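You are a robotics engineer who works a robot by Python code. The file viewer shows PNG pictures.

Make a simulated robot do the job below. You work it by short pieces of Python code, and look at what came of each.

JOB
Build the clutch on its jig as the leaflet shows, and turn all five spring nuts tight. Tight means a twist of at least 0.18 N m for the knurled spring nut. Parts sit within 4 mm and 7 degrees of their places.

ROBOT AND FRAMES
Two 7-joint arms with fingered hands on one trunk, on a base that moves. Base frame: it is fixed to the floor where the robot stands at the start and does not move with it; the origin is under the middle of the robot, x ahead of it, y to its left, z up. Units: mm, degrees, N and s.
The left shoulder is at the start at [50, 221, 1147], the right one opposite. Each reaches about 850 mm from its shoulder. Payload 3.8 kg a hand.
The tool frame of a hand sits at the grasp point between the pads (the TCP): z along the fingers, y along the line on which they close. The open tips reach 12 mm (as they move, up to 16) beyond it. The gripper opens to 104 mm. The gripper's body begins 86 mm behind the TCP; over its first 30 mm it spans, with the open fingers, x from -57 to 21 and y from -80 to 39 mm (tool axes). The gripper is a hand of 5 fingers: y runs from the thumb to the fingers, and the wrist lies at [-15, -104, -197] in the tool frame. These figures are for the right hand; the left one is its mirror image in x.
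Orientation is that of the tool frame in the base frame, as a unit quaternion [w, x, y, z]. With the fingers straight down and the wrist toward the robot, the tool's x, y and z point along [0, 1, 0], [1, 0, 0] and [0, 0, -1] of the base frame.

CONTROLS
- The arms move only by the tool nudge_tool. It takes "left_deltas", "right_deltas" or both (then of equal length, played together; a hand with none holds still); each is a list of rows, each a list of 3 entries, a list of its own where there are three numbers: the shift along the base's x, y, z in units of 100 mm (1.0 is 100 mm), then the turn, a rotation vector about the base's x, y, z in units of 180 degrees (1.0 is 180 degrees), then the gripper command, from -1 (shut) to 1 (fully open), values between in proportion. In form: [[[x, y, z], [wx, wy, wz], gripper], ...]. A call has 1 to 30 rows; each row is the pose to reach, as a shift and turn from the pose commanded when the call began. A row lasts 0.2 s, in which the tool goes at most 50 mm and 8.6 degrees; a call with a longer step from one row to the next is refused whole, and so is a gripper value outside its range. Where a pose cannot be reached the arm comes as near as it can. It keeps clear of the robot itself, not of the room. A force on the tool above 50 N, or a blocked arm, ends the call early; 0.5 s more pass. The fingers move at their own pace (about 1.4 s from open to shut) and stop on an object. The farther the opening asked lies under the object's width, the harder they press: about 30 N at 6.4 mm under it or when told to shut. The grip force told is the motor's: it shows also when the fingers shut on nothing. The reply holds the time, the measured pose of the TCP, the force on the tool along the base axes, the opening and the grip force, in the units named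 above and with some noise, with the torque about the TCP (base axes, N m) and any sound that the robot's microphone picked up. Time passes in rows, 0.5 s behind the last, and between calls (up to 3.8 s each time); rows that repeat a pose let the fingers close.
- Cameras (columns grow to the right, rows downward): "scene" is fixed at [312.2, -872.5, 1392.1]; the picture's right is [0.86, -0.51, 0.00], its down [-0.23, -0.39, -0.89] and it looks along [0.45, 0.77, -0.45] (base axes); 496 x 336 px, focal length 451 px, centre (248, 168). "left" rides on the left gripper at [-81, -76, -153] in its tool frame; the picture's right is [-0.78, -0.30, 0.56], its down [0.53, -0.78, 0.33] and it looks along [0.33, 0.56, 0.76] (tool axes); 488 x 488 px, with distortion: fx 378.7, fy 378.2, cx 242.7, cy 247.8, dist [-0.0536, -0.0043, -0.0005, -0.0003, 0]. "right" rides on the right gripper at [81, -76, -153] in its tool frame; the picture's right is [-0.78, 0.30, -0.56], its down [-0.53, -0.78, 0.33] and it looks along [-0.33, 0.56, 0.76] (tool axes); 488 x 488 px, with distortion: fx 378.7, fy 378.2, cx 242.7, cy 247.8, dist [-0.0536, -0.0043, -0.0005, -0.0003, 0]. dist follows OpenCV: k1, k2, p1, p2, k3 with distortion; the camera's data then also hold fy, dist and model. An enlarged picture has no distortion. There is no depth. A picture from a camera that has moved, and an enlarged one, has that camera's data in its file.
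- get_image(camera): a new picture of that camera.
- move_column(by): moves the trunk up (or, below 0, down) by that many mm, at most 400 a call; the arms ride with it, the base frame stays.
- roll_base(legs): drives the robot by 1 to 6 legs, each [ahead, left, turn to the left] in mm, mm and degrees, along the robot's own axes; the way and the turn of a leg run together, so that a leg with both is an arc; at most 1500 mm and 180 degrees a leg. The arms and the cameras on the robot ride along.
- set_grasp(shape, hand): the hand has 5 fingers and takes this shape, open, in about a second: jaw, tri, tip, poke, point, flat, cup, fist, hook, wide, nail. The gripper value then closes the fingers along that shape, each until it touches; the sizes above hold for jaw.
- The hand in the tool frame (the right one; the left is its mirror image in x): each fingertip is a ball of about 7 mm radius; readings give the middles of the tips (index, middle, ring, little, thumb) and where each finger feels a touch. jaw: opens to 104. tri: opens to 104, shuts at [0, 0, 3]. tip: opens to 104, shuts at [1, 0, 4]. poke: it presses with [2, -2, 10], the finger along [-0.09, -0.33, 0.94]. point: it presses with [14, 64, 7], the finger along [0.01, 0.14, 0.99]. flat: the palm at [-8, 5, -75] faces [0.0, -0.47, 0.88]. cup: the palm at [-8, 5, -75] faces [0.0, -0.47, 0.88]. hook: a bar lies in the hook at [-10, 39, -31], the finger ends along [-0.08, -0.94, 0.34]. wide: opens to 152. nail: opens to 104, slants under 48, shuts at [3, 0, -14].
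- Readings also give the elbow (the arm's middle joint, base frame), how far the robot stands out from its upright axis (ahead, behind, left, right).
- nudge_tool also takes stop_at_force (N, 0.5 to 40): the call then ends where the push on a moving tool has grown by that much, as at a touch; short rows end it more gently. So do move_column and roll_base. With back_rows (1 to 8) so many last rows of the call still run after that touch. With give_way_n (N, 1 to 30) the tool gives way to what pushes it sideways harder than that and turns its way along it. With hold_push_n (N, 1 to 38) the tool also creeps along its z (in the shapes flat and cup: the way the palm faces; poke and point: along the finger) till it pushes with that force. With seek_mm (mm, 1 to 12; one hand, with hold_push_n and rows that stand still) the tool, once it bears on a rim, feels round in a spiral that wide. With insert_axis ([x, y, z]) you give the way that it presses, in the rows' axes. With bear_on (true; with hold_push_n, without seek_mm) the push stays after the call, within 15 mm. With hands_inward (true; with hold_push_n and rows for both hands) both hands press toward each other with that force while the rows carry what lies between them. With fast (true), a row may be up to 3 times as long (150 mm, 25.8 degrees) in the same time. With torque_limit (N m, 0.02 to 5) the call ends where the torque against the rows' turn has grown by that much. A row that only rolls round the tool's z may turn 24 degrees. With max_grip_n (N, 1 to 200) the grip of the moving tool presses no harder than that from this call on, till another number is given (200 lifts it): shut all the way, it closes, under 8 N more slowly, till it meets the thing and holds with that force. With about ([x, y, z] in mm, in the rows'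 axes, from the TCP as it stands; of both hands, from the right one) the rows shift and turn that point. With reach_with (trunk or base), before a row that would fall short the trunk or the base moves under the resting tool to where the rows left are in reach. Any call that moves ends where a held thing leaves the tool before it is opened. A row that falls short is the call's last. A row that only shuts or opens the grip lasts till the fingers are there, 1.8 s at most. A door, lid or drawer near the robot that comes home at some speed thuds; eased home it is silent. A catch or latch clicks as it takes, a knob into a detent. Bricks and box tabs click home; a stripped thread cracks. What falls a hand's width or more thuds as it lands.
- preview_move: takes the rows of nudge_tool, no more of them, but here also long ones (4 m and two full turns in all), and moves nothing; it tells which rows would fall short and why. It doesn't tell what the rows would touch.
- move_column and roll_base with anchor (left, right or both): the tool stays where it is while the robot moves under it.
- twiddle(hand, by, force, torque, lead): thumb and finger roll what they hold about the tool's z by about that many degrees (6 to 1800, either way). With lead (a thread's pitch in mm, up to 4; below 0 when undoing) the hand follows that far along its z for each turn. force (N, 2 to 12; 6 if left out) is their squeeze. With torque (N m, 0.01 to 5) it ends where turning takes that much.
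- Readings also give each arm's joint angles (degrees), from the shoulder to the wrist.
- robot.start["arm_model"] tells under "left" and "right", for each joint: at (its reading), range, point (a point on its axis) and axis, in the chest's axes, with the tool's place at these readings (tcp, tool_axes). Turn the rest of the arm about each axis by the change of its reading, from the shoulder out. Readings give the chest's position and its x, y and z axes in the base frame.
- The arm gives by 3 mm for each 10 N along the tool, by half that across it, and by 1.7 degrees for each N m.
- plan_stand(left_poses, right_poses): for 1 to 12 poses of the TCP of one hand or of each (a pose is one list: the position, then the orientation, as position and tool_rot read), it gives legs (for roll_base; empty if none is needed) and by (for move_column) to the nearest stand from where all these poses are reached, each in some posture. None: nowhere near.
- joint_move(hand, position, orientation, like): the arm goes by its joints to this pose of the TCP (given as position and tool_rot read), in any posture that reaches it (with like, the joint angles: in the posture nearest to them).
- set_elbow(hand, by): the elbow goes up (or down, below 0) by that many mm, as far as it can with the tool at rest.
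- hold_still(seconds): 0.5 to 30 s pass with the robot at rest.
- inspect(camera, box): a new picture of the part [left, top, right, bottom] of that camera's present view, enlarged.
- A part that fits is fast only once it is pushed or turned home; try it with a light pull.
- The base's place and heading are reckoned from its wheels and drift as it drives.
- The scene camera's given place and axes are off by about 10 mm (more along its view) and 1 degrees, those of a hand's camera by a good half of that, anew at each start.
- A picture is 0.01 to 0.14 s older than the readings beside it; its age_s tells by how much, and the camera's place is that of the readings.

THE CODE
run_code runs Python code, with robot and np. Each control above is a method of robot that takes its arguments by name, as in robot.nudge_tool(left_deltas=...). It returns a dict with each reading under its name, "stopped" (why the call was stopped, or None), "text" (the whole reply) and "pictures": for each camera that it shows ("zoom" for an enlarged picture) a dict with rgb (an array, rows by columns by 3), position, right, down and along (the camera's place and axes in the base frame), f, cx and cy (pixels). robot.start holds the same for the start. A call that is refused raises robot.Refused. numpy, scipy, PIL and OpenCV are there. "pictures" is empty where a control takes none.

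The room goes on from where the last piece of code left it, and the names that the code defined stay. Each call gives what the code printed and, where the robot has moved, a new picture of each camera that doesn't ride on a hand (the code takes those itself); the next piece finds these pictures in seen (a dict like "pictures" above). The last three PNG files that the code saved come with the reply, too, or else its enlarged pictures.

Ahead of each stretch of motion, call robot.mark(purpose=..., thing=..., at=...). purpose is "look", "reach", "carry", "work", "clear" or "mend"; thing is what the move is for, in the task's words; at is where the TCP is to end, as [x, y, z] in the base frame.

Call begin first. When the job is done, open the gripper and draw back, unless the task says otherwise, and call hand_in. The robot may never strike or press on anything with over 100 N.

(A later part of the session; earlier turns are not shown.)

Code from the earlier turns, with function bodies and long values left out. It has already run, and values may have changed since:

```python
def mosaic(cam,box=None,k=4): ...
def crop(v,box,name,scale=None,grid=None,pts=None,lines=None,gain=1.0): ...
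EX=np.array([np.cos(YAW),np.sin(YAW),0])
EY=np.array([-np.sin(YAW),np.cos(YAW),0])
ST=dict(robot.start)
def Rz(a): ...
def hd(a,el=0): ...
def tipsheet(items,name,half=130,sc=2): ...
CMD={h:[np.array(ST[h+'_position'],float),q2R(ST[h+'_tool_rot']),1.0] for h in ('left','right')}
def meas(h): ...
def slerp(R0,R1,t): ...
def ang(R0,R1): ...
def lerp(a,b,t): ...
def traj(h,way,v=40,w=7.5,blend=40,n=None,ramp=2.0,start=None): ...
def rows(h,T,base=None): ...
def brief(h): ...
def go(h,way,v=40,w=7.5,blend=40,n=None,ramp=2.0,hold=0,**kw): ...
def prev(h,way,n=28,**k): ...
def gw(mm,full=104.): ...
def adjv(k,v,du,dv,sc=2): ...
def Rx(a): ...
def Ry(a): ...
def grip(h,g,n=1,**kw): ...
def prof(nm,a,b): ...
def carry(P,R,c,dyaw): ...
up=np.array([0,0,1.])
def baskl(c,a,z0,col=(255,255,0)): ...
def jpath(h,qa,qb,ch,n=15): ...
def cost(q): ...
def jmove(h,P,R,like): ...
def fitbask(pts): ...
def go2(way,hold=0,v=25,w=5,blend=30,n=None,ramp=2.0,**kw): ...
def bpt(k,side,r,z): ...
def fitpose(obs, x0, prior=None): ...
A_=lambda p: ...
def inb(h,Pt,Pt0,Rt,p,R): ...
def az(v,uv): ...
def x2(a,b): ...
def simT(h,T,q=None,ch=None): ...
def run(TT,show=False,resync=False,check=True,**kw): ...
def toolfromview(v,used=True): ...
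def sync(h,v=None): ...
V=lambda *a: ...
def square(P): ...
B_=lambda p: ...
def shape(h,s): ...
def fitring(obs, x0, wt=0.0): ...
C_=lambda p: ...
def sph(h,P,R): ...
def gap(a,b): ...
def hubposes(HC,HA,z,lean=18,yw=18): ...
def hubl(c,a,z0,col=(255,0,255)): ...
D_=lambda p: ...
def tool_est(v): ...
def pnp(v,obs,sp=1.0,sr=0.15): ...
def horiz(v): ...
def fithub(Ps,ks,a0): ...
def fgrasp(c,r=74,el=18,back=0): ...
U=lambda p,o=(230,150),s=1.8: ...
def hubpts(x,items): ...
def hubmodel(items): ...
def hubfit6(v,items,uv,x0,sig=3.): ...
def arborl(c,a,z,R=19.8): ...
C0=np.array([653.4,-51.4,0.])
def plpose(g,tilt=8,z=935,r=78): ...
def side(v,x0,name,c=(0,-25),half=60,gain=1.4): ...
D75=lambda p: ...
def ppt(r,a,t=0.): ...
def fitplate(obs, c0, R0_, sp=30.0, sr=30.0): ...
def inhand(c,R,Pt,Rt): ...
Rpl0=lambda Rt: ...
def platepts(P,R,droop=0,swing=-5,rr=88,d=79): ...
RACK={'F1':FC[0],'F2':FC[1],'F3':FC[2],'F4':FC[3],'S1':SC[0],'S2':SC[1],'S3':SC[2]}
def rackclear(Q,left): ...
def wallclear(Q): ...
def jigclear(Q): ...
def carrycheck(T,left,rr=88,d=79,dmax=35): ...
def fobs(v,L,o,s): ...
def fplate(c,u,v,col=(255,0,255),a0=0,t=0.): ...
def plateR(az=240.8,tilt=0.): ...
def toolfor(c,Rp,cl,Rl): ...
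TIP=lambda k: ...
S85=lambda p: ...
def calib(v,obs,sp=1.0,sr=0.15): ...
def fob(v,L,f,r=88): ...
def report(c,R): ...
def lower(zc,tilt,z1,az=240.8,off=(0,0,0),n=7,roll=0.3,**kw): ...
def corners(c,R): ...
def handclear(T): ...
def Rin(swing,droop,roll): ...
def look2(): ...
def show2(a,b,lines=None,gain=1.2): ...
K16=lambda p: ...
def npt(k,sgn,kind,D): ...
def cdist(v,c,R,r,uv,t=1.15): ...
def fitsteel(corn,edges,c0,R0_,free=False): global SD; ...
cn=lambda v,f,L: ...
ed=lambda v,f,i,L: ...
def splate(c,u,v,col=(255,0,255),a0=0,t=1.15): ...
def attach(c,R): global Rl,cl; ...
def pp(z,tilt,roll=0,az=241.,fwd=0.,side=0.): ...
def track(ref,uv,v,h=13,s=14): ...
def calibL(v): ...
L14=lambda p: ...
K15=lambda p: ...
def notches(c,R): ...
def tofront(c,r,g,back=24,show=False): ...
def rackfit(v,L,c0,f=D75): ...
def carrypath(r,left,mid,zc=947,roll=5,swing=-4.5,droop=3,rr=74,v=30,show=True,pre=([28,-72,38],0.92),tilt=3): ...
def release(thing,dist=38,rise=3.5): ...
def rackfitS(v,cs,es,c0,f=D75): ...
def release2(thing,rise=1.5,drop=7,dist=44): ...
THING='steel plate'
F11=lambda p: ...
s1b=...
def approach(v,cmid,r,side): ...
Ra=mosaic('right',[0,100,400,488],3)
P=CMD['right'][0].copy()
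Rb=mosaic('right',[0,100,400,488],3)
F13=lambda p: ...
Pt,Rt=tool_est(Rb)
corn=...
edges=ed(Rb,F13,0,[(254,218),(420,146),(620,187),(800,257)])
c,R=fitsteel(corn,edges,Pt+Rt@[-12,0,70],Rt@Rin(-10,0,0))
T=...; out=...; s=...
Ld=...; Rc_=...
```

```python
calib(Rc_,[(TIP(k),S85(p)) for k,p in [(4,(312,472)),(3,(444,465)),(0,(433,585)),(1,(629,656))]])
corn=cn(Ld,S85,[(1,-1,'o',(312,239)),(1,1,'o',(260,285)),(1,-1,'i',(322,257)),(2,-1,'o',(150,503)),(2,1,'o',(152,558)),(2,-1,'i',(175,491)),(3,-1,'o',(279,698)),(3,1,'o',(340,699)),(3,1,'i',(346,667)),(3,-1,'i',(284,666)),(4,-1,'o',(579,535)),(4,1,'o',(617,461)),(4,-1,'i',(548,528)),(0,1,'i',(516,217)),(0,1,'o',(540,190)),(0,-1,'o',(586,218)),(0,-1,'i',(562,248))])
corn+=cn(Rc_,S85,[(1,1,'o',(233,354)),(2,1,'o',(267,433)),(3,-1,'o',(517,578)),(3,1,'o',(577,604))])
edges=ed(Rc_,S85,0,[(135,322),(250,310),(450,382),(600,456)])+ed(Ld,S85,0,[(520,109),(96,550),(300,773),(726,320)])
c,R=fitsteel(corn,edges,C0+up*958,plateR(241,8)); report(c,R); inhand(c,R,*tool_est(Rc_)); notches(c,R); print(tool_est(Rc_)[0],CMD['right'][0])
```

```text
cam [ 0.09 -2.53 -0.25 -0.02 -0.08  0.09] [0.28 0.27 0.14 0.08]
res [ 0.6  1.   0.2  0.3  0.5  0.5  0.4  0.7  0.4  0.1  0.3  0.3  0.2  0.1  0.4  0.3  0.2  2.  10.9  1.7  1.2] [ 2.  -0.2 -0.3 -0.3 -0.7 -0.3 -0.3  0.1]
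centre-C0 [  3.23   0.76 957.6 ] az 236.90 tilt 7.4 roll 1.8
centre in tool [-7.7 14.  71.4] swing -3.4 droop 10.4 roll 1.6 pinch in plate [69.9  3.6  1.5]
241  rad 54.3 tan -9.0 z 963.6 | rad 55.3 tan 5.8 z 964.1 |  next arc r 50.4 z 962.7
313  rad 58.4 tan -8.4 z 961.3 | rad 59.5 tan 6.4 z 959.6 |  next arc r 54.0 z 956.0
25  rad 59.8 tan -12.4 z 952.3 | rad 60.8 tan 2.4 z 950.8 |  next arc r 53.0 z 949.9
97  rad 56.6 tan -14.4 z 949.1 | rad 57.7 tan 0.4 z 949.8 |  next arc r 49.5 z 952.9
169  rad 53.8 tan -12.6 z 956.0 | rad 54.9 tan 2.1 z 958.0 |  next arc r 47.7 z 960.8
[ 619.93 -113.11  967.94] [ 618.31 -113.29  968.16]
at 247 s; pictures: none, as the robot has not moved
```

```python
attach(c,R)
r=go('right',[pp(950,9,0,fwd=0.9),pp(937.5,10.5,0,fwd=0.9)],v=10,w=3,n=7,blend=3,stop_at_force=6); print(ST['right_fingertips'])
Le,Rd=look2(); calibL(Le)
crop(Le,[170,150,950,1030],'a.png',1.3,gain=1.0)
crop(Rd,[100,300,900,950],'b.png',1.5,gain=1.1)
```

```text
> right_touch: [[8.3, 0.6, 3.8], [-10.0, 1.7, 5.1], -, -, [-1.4, -2.2, 2.0]]
  > stopped in row 7 (right hand): the force on the tool changed by as much as was asked; the commanded pose now lies on the row's line, as far along as the tool got
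STOPPED: stopped in row 7 (right hand): the force on the tool changed by as much as was asked; the commanded pose now lies on the row's line, as far along as the tool got
right t=249.3 P [ 618.6 -116.5  955.5] cmd [ 618.6 -116.5  955.5] dang 0.0 F [-0.7, -1.3, -0.7] M [-0.14, 0.11, -0.01] w 0.0 gf 29.6 q [0, 15, -6, 122, 50, -74, 139]
[[7.9, 4.7, 2.4], [-9.8, 5.2, 2.5], [-24.9, -3.9, -65.9], [-37.1, -6.1, -69.5], [-0.7, -6.6, 2.3]]
shift [-1.6  1.2] 6
at 249 s; pictures: scene, a.png, b.png
```

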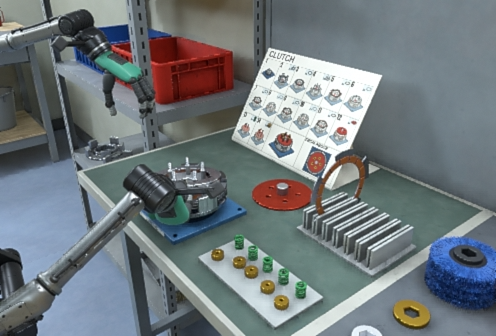

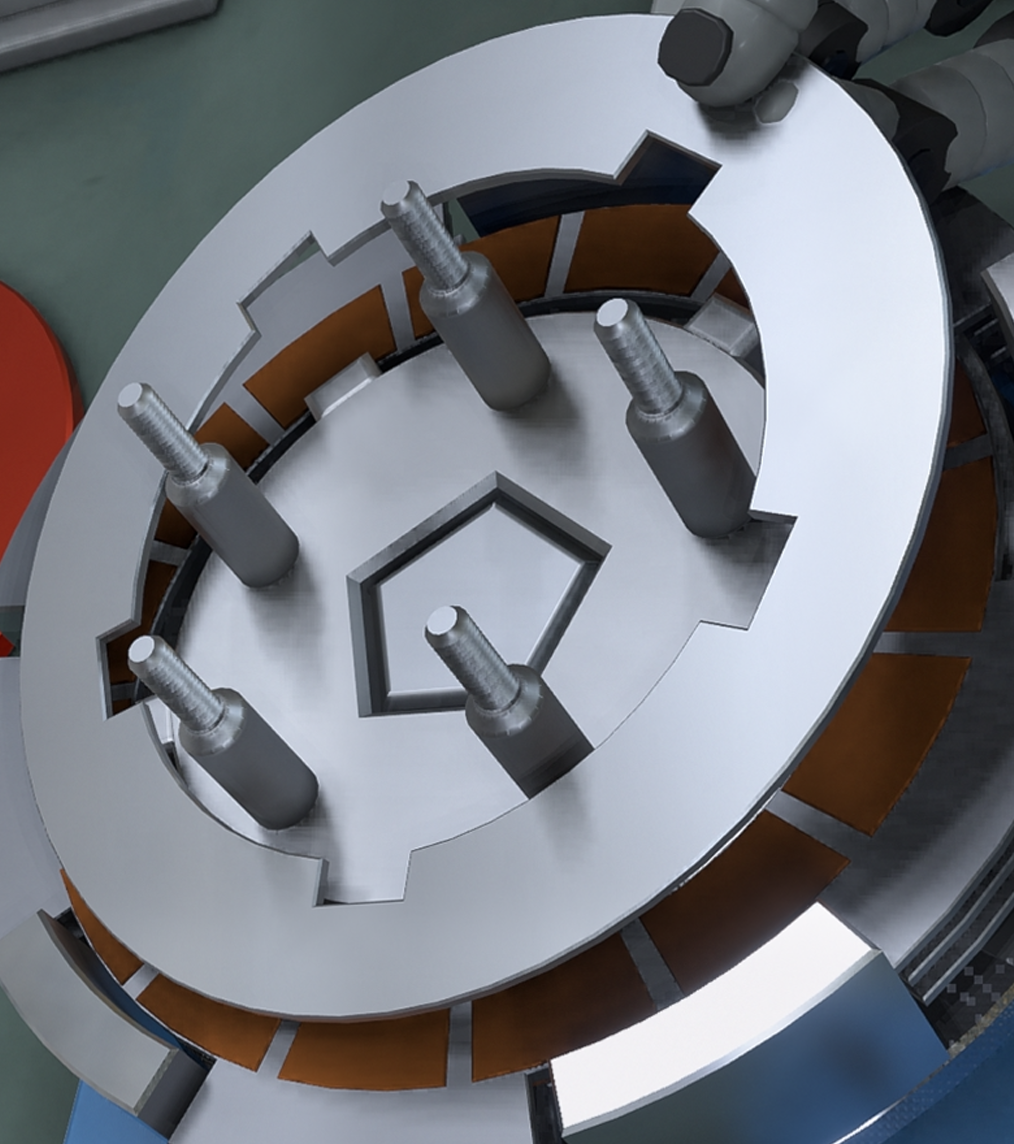

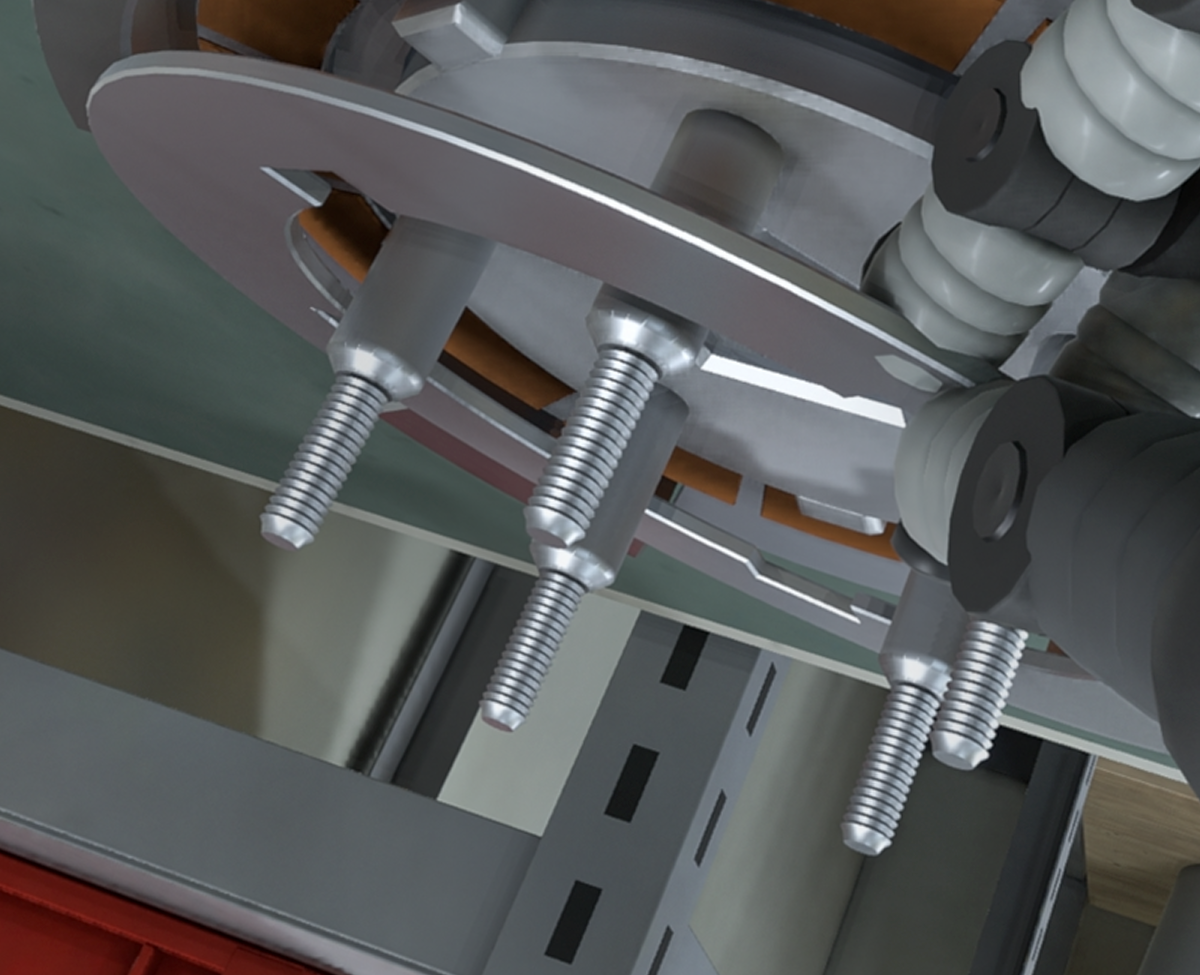

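```python
L13=lambda p:U(p,(170,150),1.3)
calib(Rd,[(TIP(k),K15(p)) for k,p in [(4,(282,543)),(3,(550,541)),(0,(500,725)),(2,(956,763)),(1,(863,850))]])
corn=cn(Le,L13,[(1,-1,'o',(311,230)),(1,1,'o',(237,303)),(2,-1,'o',(96,638)),(2,1,'o',(104,719)),(3,-1,'o',(313,907)),(3,1,'o',(404,900)),(3,1,'i',(411,851)),(4,-1,'o',(747,629)),(4,1,'o',(797,517)),(4,-1,'i',(699,622)),(4,1,'i',(749,509)),(0,1,'i',(615,178)),(0,1,'o',(648,130)),(0,-1,'o',(721,167)),(0,-1,'i',(688,214))])
corn+=cn(Rd,K15,[(1,1,'o',(260,168)),(3,-1,'o',(757,579)),(3,1,'o',(860,623))])
edges=ed(Rd,K15,0,[(250,79),(500,166),(800,302),(88,112)])
c,R=fitsteel(corn,edges,C0+up*942,plateR(241,11)); report(c,R); inhand(c,R,*tool_est(Rd)); notches(c,R); print(tool_est(Rd)[0])
```

```text
cam [ 0.89 -1.63 -1.86 -0.03 -0.01  0.06] [0.06 0.16 0.15 0.02 0.08]
res [0.1 0.2 0.1 0.1 0.2 0.2 0.1 0.1 0.1 0.2 0.2 0.3 0.2 0.1 0.2 0.4 0.2 0.1] [ 0.5 -0.3 -0.4  0.1]
centre-C0 [  0.3   -3.04 941.42] az 240.80 tilt 9.8 roll -0.5
centre in tool [-6.2 12.5 71.1] swing -3.2 droop 9.8 roll 2.0 pinch in plate [69.2  2.4  0.8]
241  rad 59.3 tan -5.9 z 950.2 | rad 59.4 tan 9.0 z 950.1 |  next arc r 53.9 z 947.1
313  rad 59.9 tan -9.4 z 944.1 | rad 60.0 tan 5.3 z 941.7 |  next arc r 51.9 z 937.2
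25  rad 55.8 tan -11.0 z 932.8 | rad 55.7 tan 3.8 z 931.4 |  next arc r 47.7 z 931.6
97  rad 53.7 tan -7.0 z 931.8 | rad 53.9 tan 7.8 z 933.4 |  next arc r 48.6 z 938.0
169  rad 56.6 tan -4.8 z 942.6 | rad 56.6 tan 9.9 z 945.0 |  next arc r 51.8 z 947.6
[ 620.88 -117.78  954.06]
at 249 s; pictures: none, as the robot has not moved
```

```python
attach(c,R)
r=go('right',[pp(941,10.8,0,fwd=1.3),pp(937.6,13.4,0,fwd=1.7)],v=10,w=3,n=5,blend=2,stop_at_force=7); print(ST['right_fingertips'])
Lf,Re=look2(); calibL(Lf)
crop(Lf,[170,150,950,1030],'a.png',1.3,gain=1.0)
crop(Re,[100,300,900,950],'b.png',1.5,gain=1.1)
```

```text
> right_touch: [[8.6, 1.2, 4.1], [-9.6, 1.2, 5.3], -, -, [-1.2, -2.4, 0.9]]
right t=250.8 P [ 619.8 -110.8  956.8] cmd [ 619.81 -111.2   956.07] dang 0.3 F [0.8, -2.0, 3.4] M [-0.29, 0.17, 0.06] w 0.0 gf 30.1 q [2, 15, -8, 122, 46, -77, 142]
[[7.9, 4.7, 2.4], [-9.8, 5.2, 2.5], [-24.9, -3.9, -65.9], [-37.1, -6.1, -69.5], [-0.7, -6.6, 2.3]]
shift [-1.7  0.9] 5
at 251 s; pictures: scene, a.png, b.png
```

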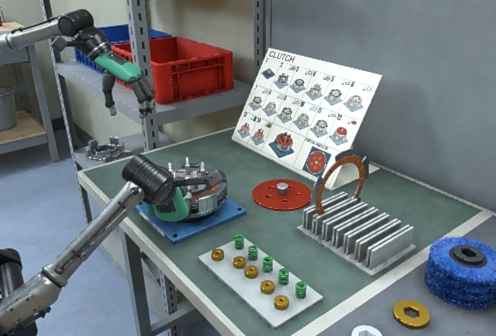

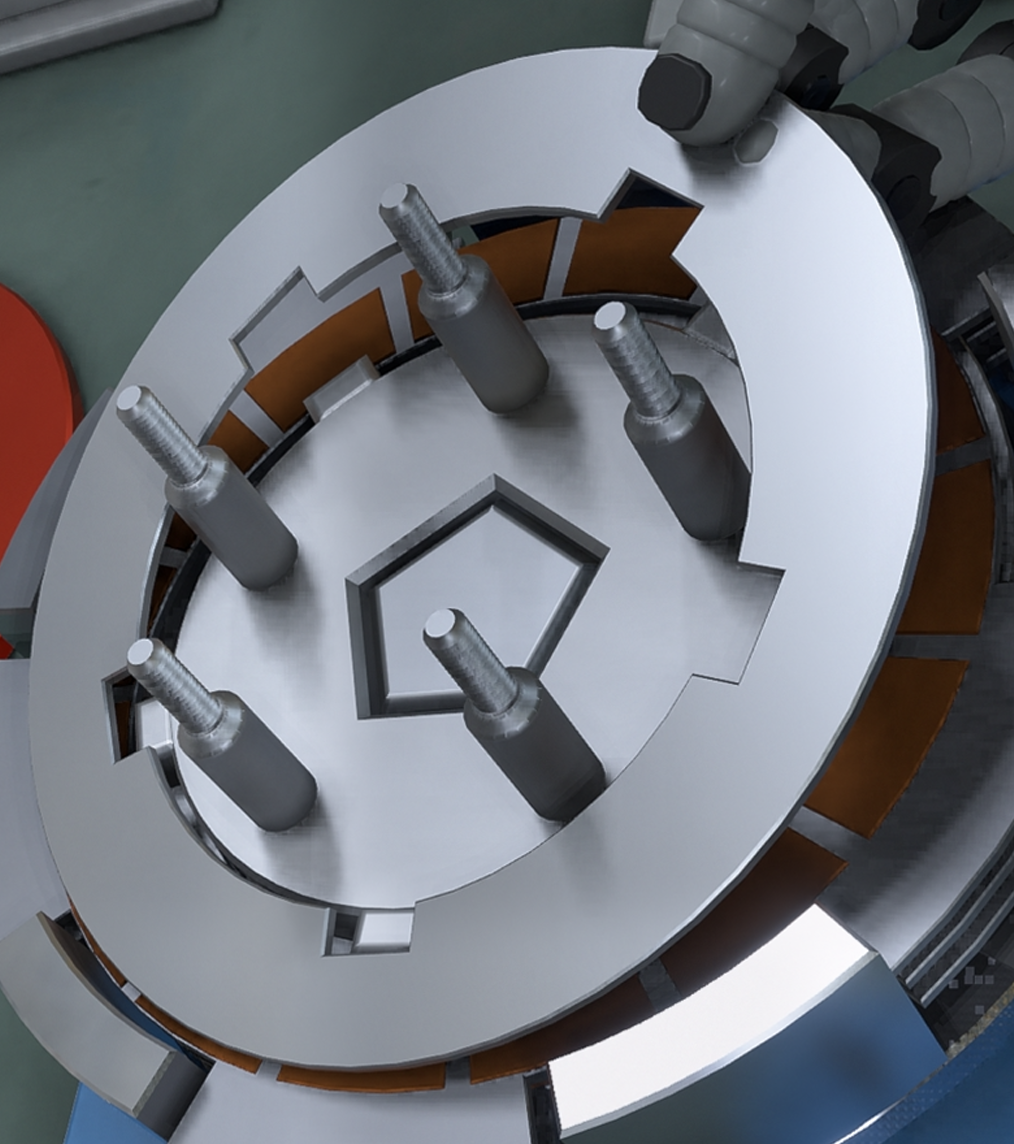

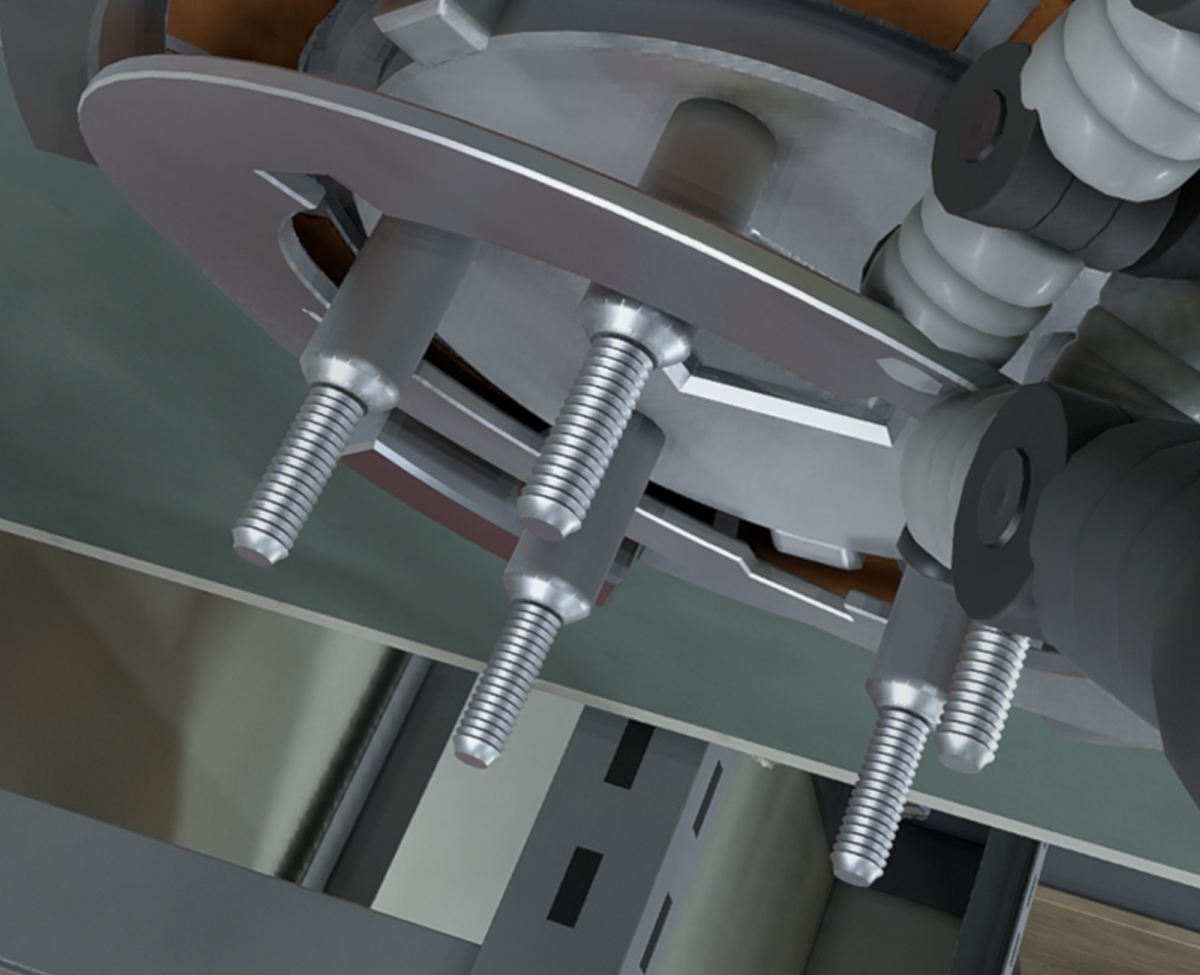

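```python
calib(Re,[(TIP(k),K15(p)) for k,p in [(4,(256,560)),(3,(543,531)),(0,(474,763)),(2,(963,766)),(1,(854,880))]])
corn=cn(Lf,L13,[(1,-1,'o',(299,265)),(1,1,'o',(228,340)),(2,-1,'o',(101,680)),(2,1,'o',(113,764)),(3,-1,'o',(321,956)),(3,1,'o',(410,952)),(3,1,'i',(414,902)),(4,-1,'o',(738,684)),(4,1,'o',(784,569)),(4,-1,'i',(692,675)),(4,1,'i',(737,561)),(0,1,'i',(597,215)),(0,1,'o',(630,168)),(0,-1,'o',(703,206)),(0,-1,'i',(671,255))])
corn+=cn(Re,K15,[(1,1,'o',(253,171)),(3,-1,'o',(749,574)),(3,1,'o',(853,620))])
edges=ed(Re,K15,0,[(250,84),(500,170),(800,305),(80,115)])
c,R=fitsteel(corn,edges,C0+up*938,plateR(241,13)); report(c,R); inhand(c,R,*tool_est(Re)); notches(c,R); print(tool_est(Re)[0])
print('fwd',(c-C0)@hd(61),'side',(c-C0)@hd(151))
```

```text
cam [ 1.68 -1.6  -1.29 -0.11  0.07 -0.04] [0.15 0.03 0.04 0.19 0.18]
res [0.3 0.2 0.1 0.1 0.1 0.3 0.  0.1 0.1 0.2 0.1 0.  0.2 0.  0.1 0.3 0.2 0.2] [ 0.5 -0.2 -0.2 -0.1]
centre-C0 [  1.12   1.92 937.61] az 240.43 tilt 13.6 roll 0.5
centre in tool [-5.6 12.4 71.5] swing -2.7 droop 9.8 roll 1.5 pinch in plate [69.5  2.3  0.6]
241  rad 53.9 tan -7.9 z 949.9 | rad 54.0 tan 6.9 z 950.0 |  next arc r 48.6 z 946.5
313  rad 56.6 tan -5.4 z 942.8 | rad 56.9 tan 9.2 z 939.5 |  next arc r 51.7 z 933.2
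25  rad 58.2 tan -7.5 z 927.0 | rad 58.1 tan 7.2 z 924.8 |  next arc r 51.6 z 924.5
97  rad 57.8 tan -8.3 z 924.3 | rad 58.1 tan 6.4 z 926.2 |  next arc r 51.5 z 932.3
169  rad 56.7 tan -10.0 z 938.5 | rad 56.7 tan 4.5 z 941.8 |  next arc r 48.7 z 945.9
[ 621.53 -112.06  954.75]
fwd 2.2269038051530505 side -0.047018885871256584
at 251 s; pictures: none, as the robot has not moved
```

```python
P,R,_=CMD['right']; g6=gw(5.5)
Pa=P+up*5; Pb=P+hd(241)*40-up*4
robot.mark(purpose='clear',thing='steel plate',at=[float(a) for a in Pb])
T=[(Pa,R,g6),(Pa+hd(241)*3-up*1.2,R,g6),(Pa+hd(241)*10-up*4,R,g6),(Pa+hd(241)*22-up*7,R,g6),(Pa+hd(241)*34-up*8.5,R,g6),(Pb,R,g6)]
r=run({'right':T})
Lg,Rg_=look2(); calibL(Lg); show2(Lg,Rg_,gain=1.05)
```

```text
right t=252.5 P [ 600.7 -145.2  952.3] cmd [ 600.42 -146.19  952.07] dang 0.2 F [0.4, -0.2, 0.3] M [0.0, 0.03, -0.03] w 5.3 gf 0.0 q [-4, 18, -2, 125, 51, -77, 138]
shift [-1.3  1.6] 6
at 252 s; pictures: scene, a.png, b.png
```

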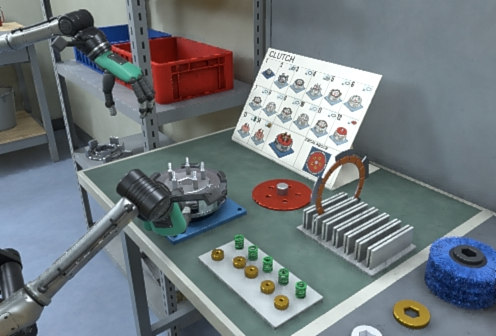

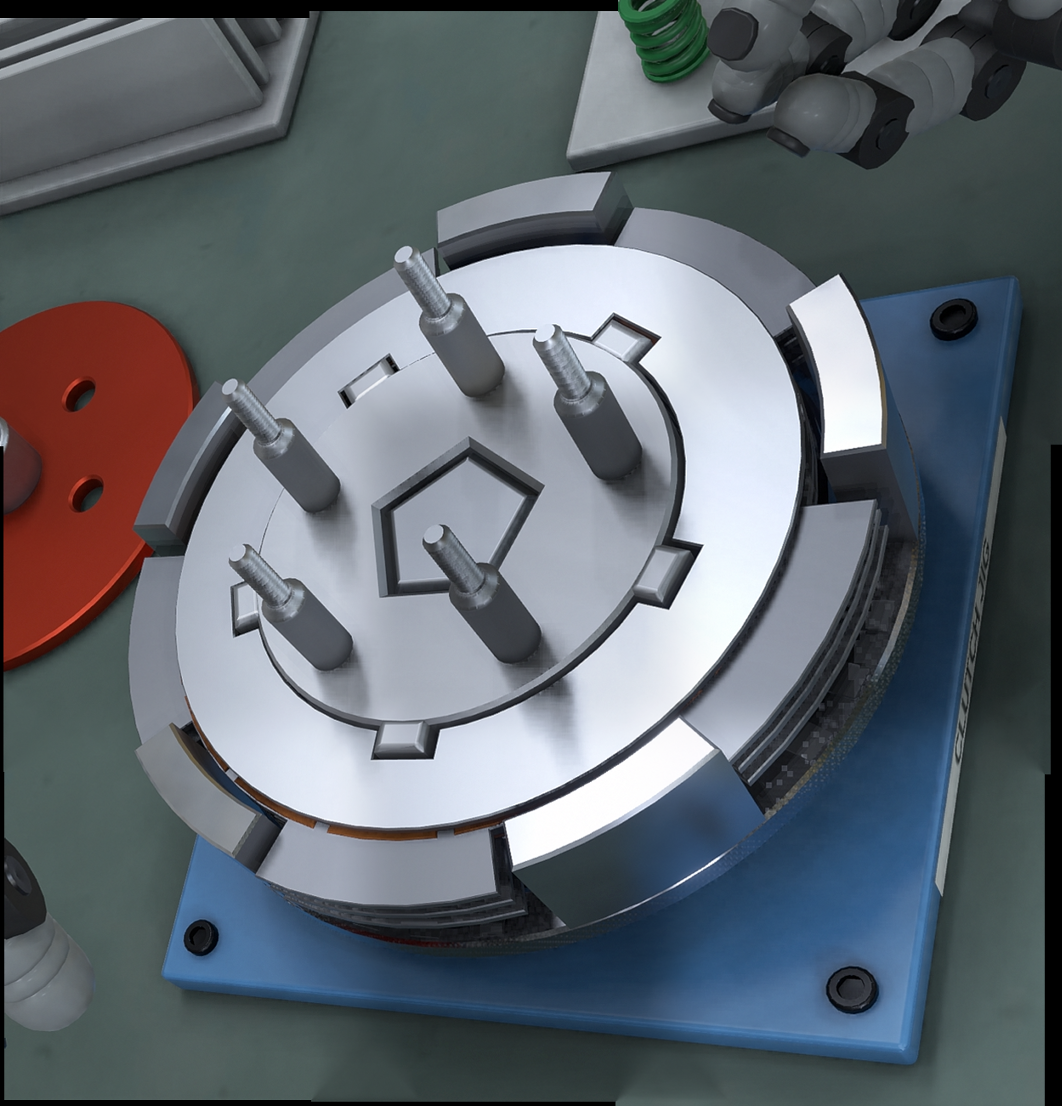

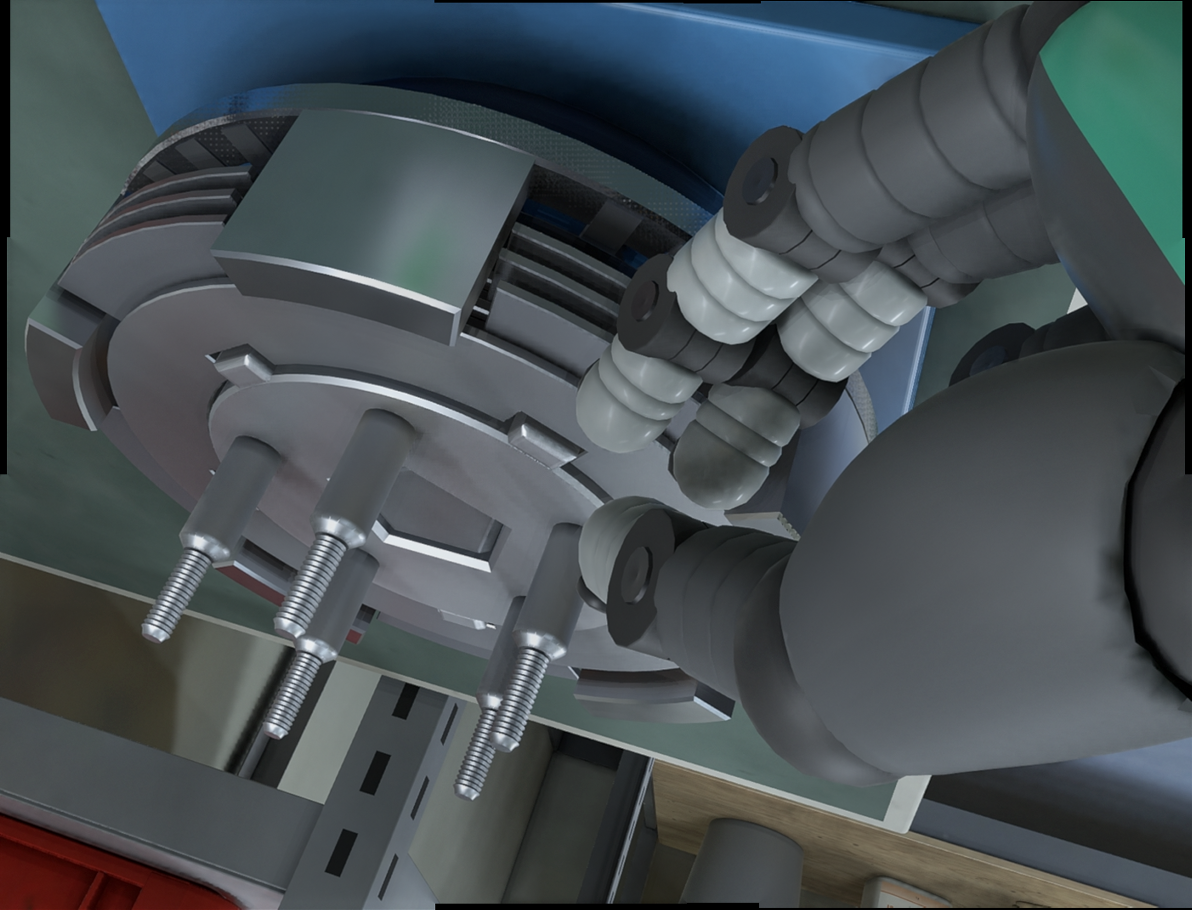

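```python
calib(Rg_,[(TIP(k),S85(p)) for k,p in [(4,(153,638)),(3,(286,634)),(0,(273,735)),(2,(504,747)),(1,(465,796))]])
corn=cn(Lg,S85,[(4,1,'o',(703,545)),(4,-1,'o',(668,609)),(3,-1,'o',(371,759)),(3,1,'o',(432,759)),(0,-1,'o',(661,336)),(0,1,'o',(615,313)),(2,1,'o',(233,636)),(1,1,'o',(339,393)),(1,-1,'o',(390,353))])
corn+=cn(Rg_,S85,[(1,1,'o',(205,355)),(0,-1,'o',(585,452))])
edges=ed(Lg,S85,0,[(590,245),(801,440),(410,828),(176,620)])+ed(Rg_,S85,0,[(108,360),(540,362)])
c,R=fitsteel(corn,edges,C0+up*921,plateR(241,0)); report(c,R)
if abs(c[2]-921.2)<1.5:
    sync('right',Rg_); THING='friction plate'
    T=tofront(RACK['F2'],80,gw(12),back=23)
    robot.mark(purpose='reach',thing=THING,at=[float(a) for a in fgrasp(RACK['F2'],80)[0]])
    r=run({'right':T+[T[-1]]}); print(ST['right_fingertips'])
    Ri=mosaic('right',[40,120,380,460],4)
    crop(Ri,[0,0,Ri.img.shape[1],Ri.img.shape[0]],'a.png',0.75,gain=1.2)
```

```text
cam [ 0.55 -0.98 -2.03 -0.03  0.13  0.14] [0.1  0.17 0.14 0.32 0.24]
res [0.1 0.1 0.1 0.2 0.3 0.3 0.3 0.3 0.2 0.2 0.8] [-0.1 -0.1  0.2 -0.1 -0.2  0.9]
centre-C0 [  0.16  -0.11 920.5 ] az 241.20 tilt 0.0 roll 0.0
sync right [[ 0.28  0.99  0.23]
 [ 1.38  1.06 -0.94]]
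15 (np.float64(0.003083197629960972), np.float64(15.929111061182596), np.float64(8.744348397114877)) 910 jig 20
right t=255.9 P [ 802.  -290.7  976.9] cmd [ 800.53 -291.48  976.59] dang 0.3 F [-0.2, -0.1, 0.1] M [0.0, 0.0, 0.0] w 12.1 gf 0.0 q [25, 22, -31, 95, -39, -67, 150]
[[8.4, 13.0, 3.7], [-9.4, 12.9, 3.4], [-24.9, -7.7, -54.6], [-35.5, -8.3, -62.1], [-1.1, -13.4, 3.4]]
at 256 s; pictures: scene, a.png
```

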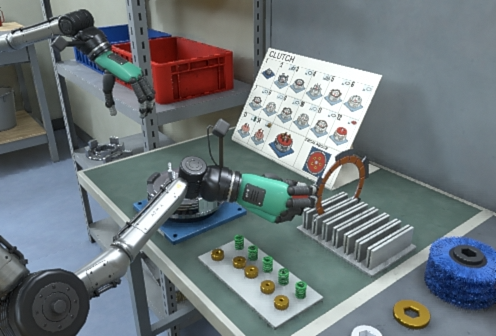

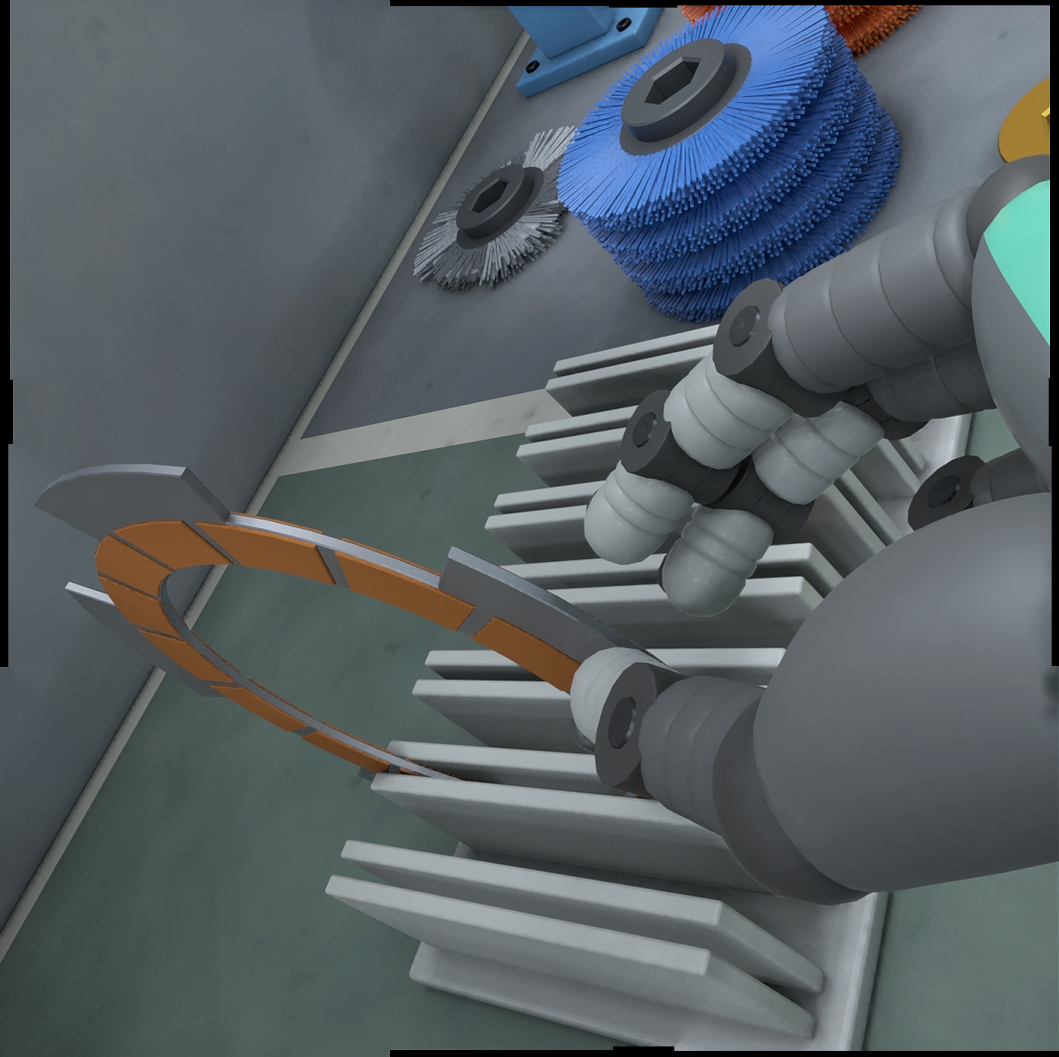

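```python
c2b=rackfit(Ri,[(0,1,(448,556)),(1,-1,(181,474)),(1,1,(36,504)),(2,-1,(66,588))],RACK['F2'])
res=approach(Ri,c2b+EY*0.6,80,0.0)
Rj=mosaic('right',[0,100,400,488],3)
crop(Rj,[0,0,Rj.img.shape[1],Rj.img.shape[0]],'a.png',0.8,gain=1.2)
if res and ST['right_grasp_force']>20:
    sync('right',Rj)
    T,out,s=carrypath(80.5,[],[(up*62-EX*25,0)],zc=953,roll=-2,swing=-1.5,droop=5,rr=88,show=True,tilt=6,v=28)
```

```text
d [-1.2  0.8 -1.   1.   0.1 -0.1] res 0.28 at the pinch [-1.2  0.4 -0.9]
view - cmd [ 1.7  2.1 -0.6] ang 0.21
right t=257.4 P [ 820.  -288.8  968.2] cmd [ 819.24 -290.11  969.17] dang 0.3 F [0.3, 0.5, -0.3] M [-0.01, 0.0, -0.02] w 12.1 gf 0.0 q [28, 21, -33, 89, -39, -66, 152]
error on arrival [ 0.   0.9 -0. ]
  > right_mean force: [0.01, 0.58, 0.04]
  > right_touch: [[10.4, 0.9, 4.3], [-8.5, 0.6, 3.6], -, -, [0.4, -2.3, 2.6]]
right t=258.9 P [ 820.2 -288.8  968.3] cmd [ 819.23 -290.76  969.17] dang 0.4 F [0.8, 1.4, -0.1] M [0.03, 0.05, -0.03] w 0.0 gf 29.5 q [28, 21, -33, 89, -39, -66, 151]
[[9.4, 4.7, 4.0], [-8.8, 5.1, 4.0], [-24.2, -7.1, -60.7], [-35.3, -7.3, -67.0], [0.3, -6.2, 3.0]]
sync right [[ 0.97  1.96 -0.87]
 [ 1.93  3.8  -0.58]]
[[ 818 -288  975  999    0  194]
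 [ 810 -289  994  999    0  192]
 [ 799 -290 1020  999    0  190]
 [ 784 -283 1033  999    9  170]
 [ 770 -275 1035  999   16  144]
 [ 756 -267 1037  999   40  117]
 [ 742 -258 1040  999   66   89]
 [ 729 -250 1042  999   89   61]
 [ 715 -242 1044  999  110   39]
 [ 701 -233 1047  999  127   26]
 [ 688 -225 1049  999  141   26]
 [ 674 -216 1052  999  151   12]
 [ 660 -208 1054  999  160   21]
 [ 646 -196 1054  999  170   35]
 [ 632 -174 1045  999  181   37]
 [ 623 -150 1033  999  191   37]
 [ 615 -129 1017  999  200   44]
 [ 613 -124  990  999  193   30]
 [ 613 -124  969  999  185    9]
 [ 613 -124  962  999  183    2]]
20 (np.float64(0.0050957206195101825), np.float64(8.524167980621286), np.float64(7.521449509960814)) rack 999.0 jig 12.0
at 259 s; pictures: scene, a.png
```

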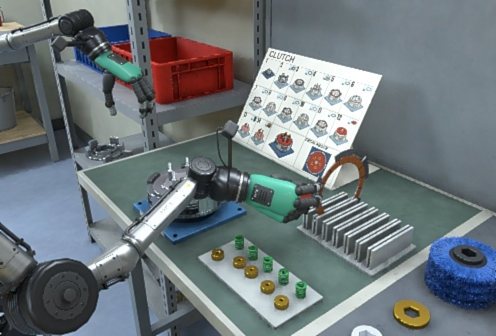

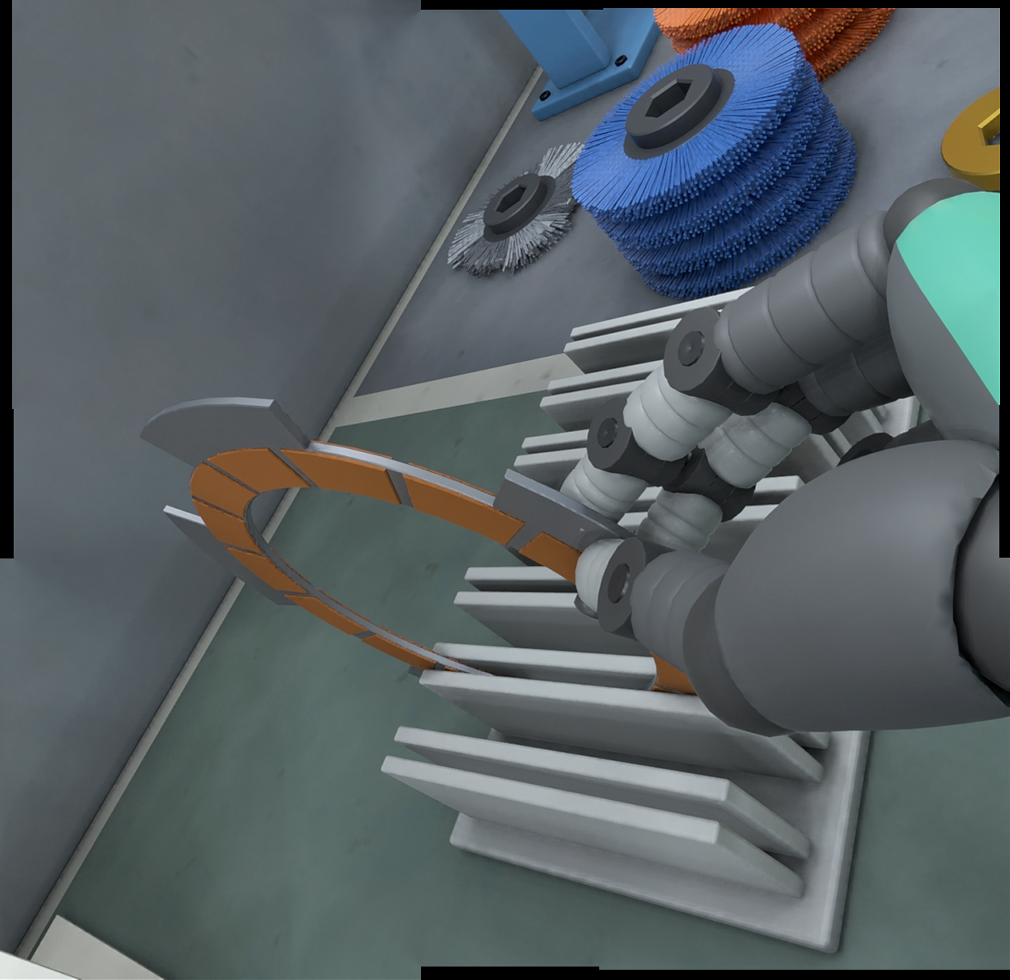

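```python
T,out,s=carrypath(80.5,[],[(up*76-EX*28,0)],zc=953,roll=-2,swing=-1.5,droop=5,rr=88,show=False,tilt=6,v=28)
print(out[:6].round())
if out[:-3,5].min()>11 and s[1]>3:
    robot.mark(purpose='carry',thing=THING,at=[float(a) for a in T[-1][0]-up*10])
    r=run({'right':T+[T[-1]]}); print(ST['right_fingertips'])
    Lh,Rk=look2(); calibL(Lh); show2(Lh,Rk,gain=1.1)
```

```text
21 (np.float64(0.005409241119445492), np.float64(8.137990621940105), np.float64(7.467766791110257)) rack 999.0 jig 15.0
[[ 818. -288.  975.  999.    0.  194.]
 [ 811. -289.  994.  999.    0.  192.]
 [ 802. -290. 1020.  999.    0.  191.]
 [ 789. -288. 1043.  999.   20.  185.]
 [ 775. -280. 1046.  999.   22.  160.]
 [ 762. -272. 1047.  999.   31.  135.]]
  > right_touch: [[10.2, 2.1, 4.2], [-9.0, 1.4, 3.8], -, -, [0.0, -2.0, 2.6]]
right t=263.6 P [ 612.3 -125.7  961.2] cmd [ 612.69 -124.12  962.27] dang 0.4 F [-0.3, -1.0, -0.5] M [-0.07, 0.03, -0.02] w 0.0 gf 29.4 q [0, 13, -3, 122, 52, -80, 139]
[[9.0, 6.5, 3.4], [-8.8, 5.1, 4.0], [-24.2, -4.3, -65.2], [-37.0, -6.3, -70.6], [0.3, -6.2, 3.0]]
shift [-1.9  3.8] 8
at 264 s; pictures: scene, a.png, b.png
```

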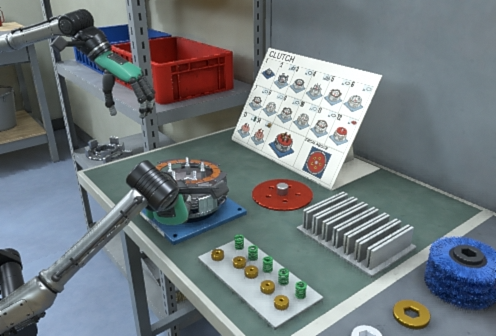

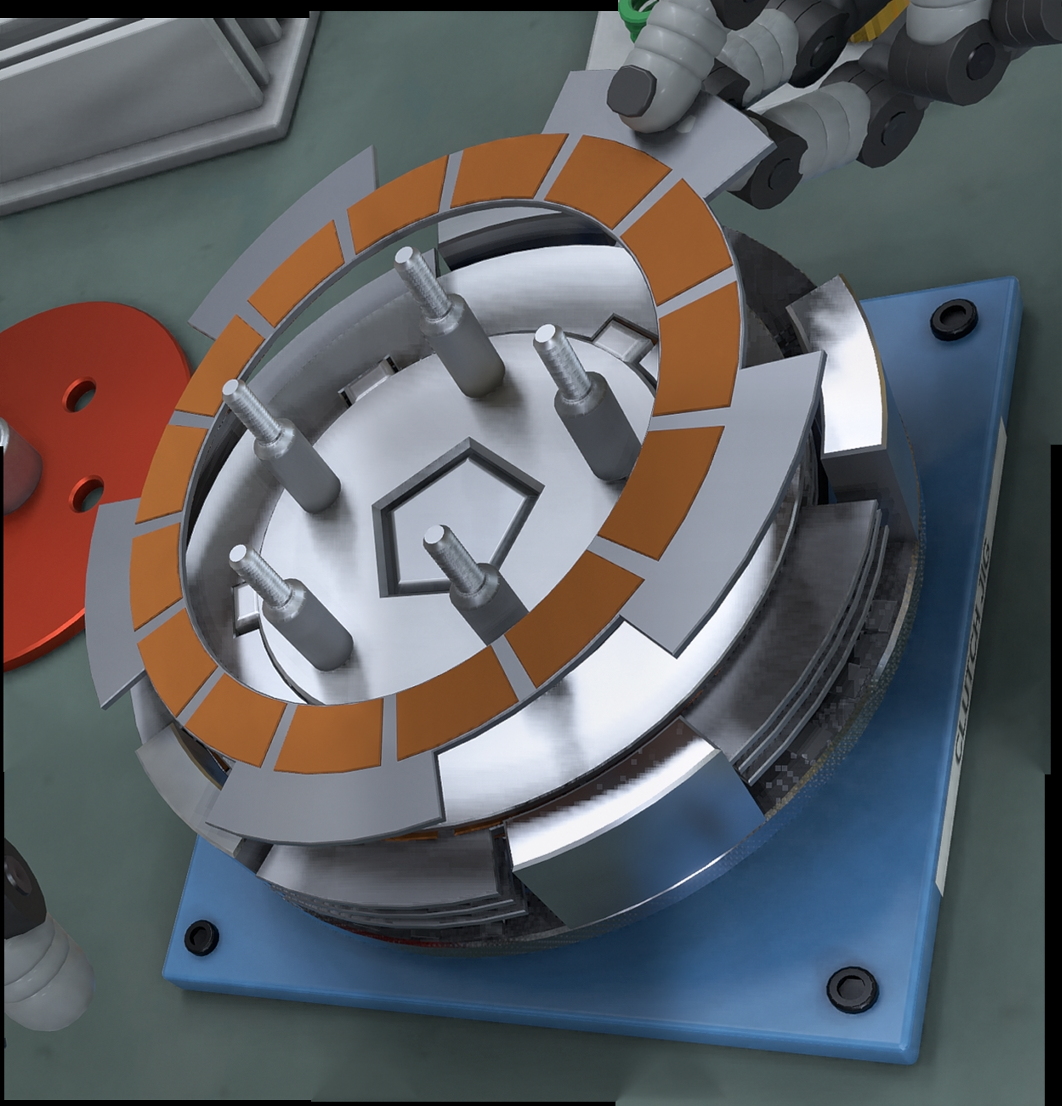

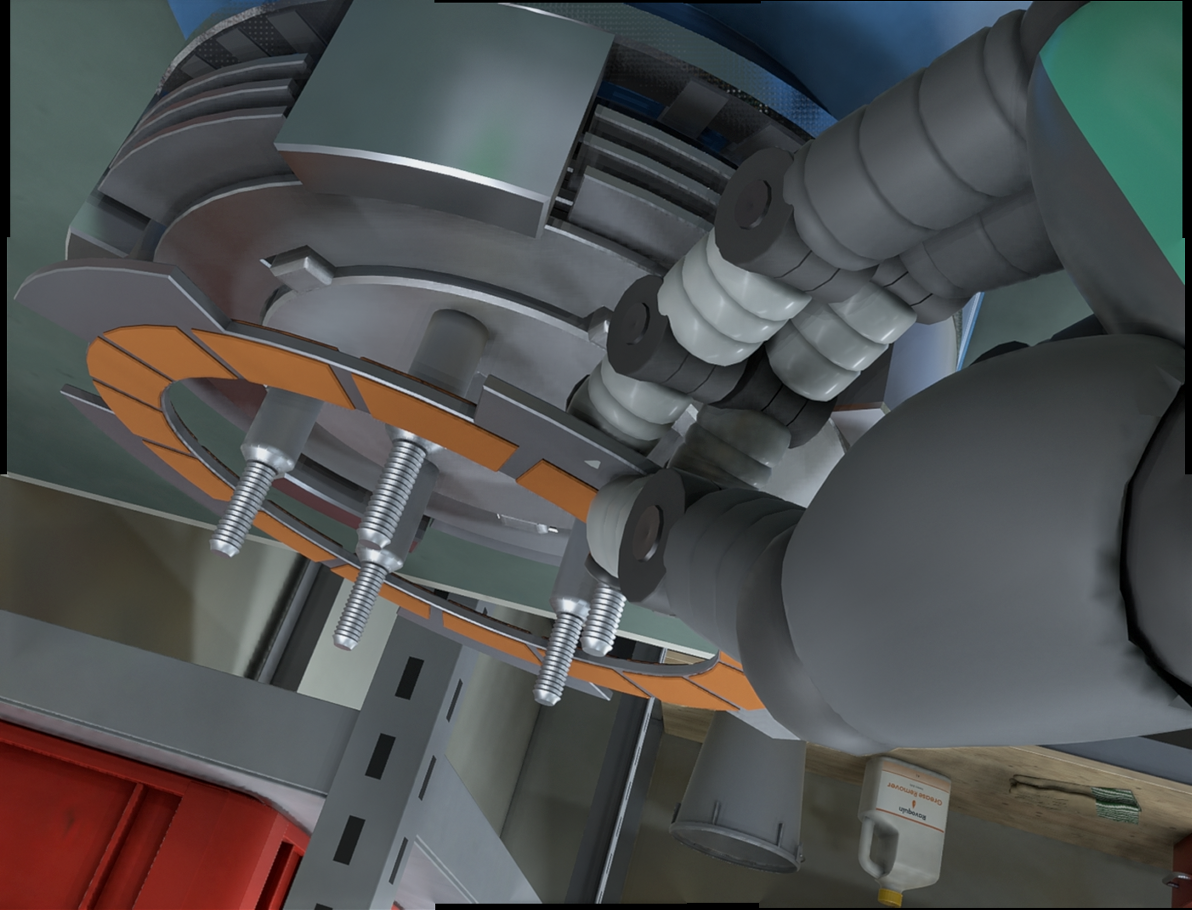

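```python
calib(Rk,[(TIP(k),S85(p)) for k,p in [(4,(223,553)),(0,(344,646)),(2,(596,651)),(1,(546,702))]])
obs=fob(Lh,[(0,1,(570,71)),(0,-1,(772,140)),(4,1,(821,351)),(4,-1,(675,655)),(3,1,(441,817)),(3,-1,(206,822)),(2,1,(102,706)),(2,-1,(100,505)),(1,1,(188,321)),(1,-1,(372,146))],S85)+fob(Rk,[(0,1,(483,386)),(1,-1,(169,275)),(1,1,(14,297)),(2,-1,(61,392)),(3,1,(610,699))],S85)
c,R,e=fitplate(obs,C0+up*953,plateR(241,6)); print(e.round(1)); report(c,R); inhand(c,R,*tool_est(Rk)); corners(c,R); print(tool_est(Rk)[0],CMD['right'][0])
```

```text
cam [ 1.01 -0.92 -0.22 -0.08  0.    0.06] [0.18 0.17 0.14 0.12]
[0.4 0.7 0.3 0.7 0.4 0.5 0.2 0.4 0.4 0.2 0.1 0.4 0.4 0.4 0.6]
centre-C0 [  1.35  -1.33 949.89] az 240.76 tilt 6.5 roll -3.3
centre in tool [-2.9  8.6 84.6] swing -1.7 droop 5.4 roll 1.6 pinch in plate [81.8  0.5  1. ]
0  az 222.4 z 960.9 | az 261.3 z 957.5 | inner r 57.7 z 956.3
1  az 293.6 z 951.9 | az 331.5 z 944.5 | inner r 59.4 z 948.7
2  az 3.9 z 940.1 | az 42.9 z 939.0 | inner r 57.7 z 942.7
3  az 76.2 z 941.9 | az 115.7 z 948.5 | inner r 55.9 z 946.6
4  az 149.2 z 954.7 | az 188.9 z 960.0 | inner r 55.7 z 955.1
[ 613.87 -126.63  960.09] [ 612.69 -124.12  962.27]
at 264 s; pictures: none, as the robot has not moved
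```

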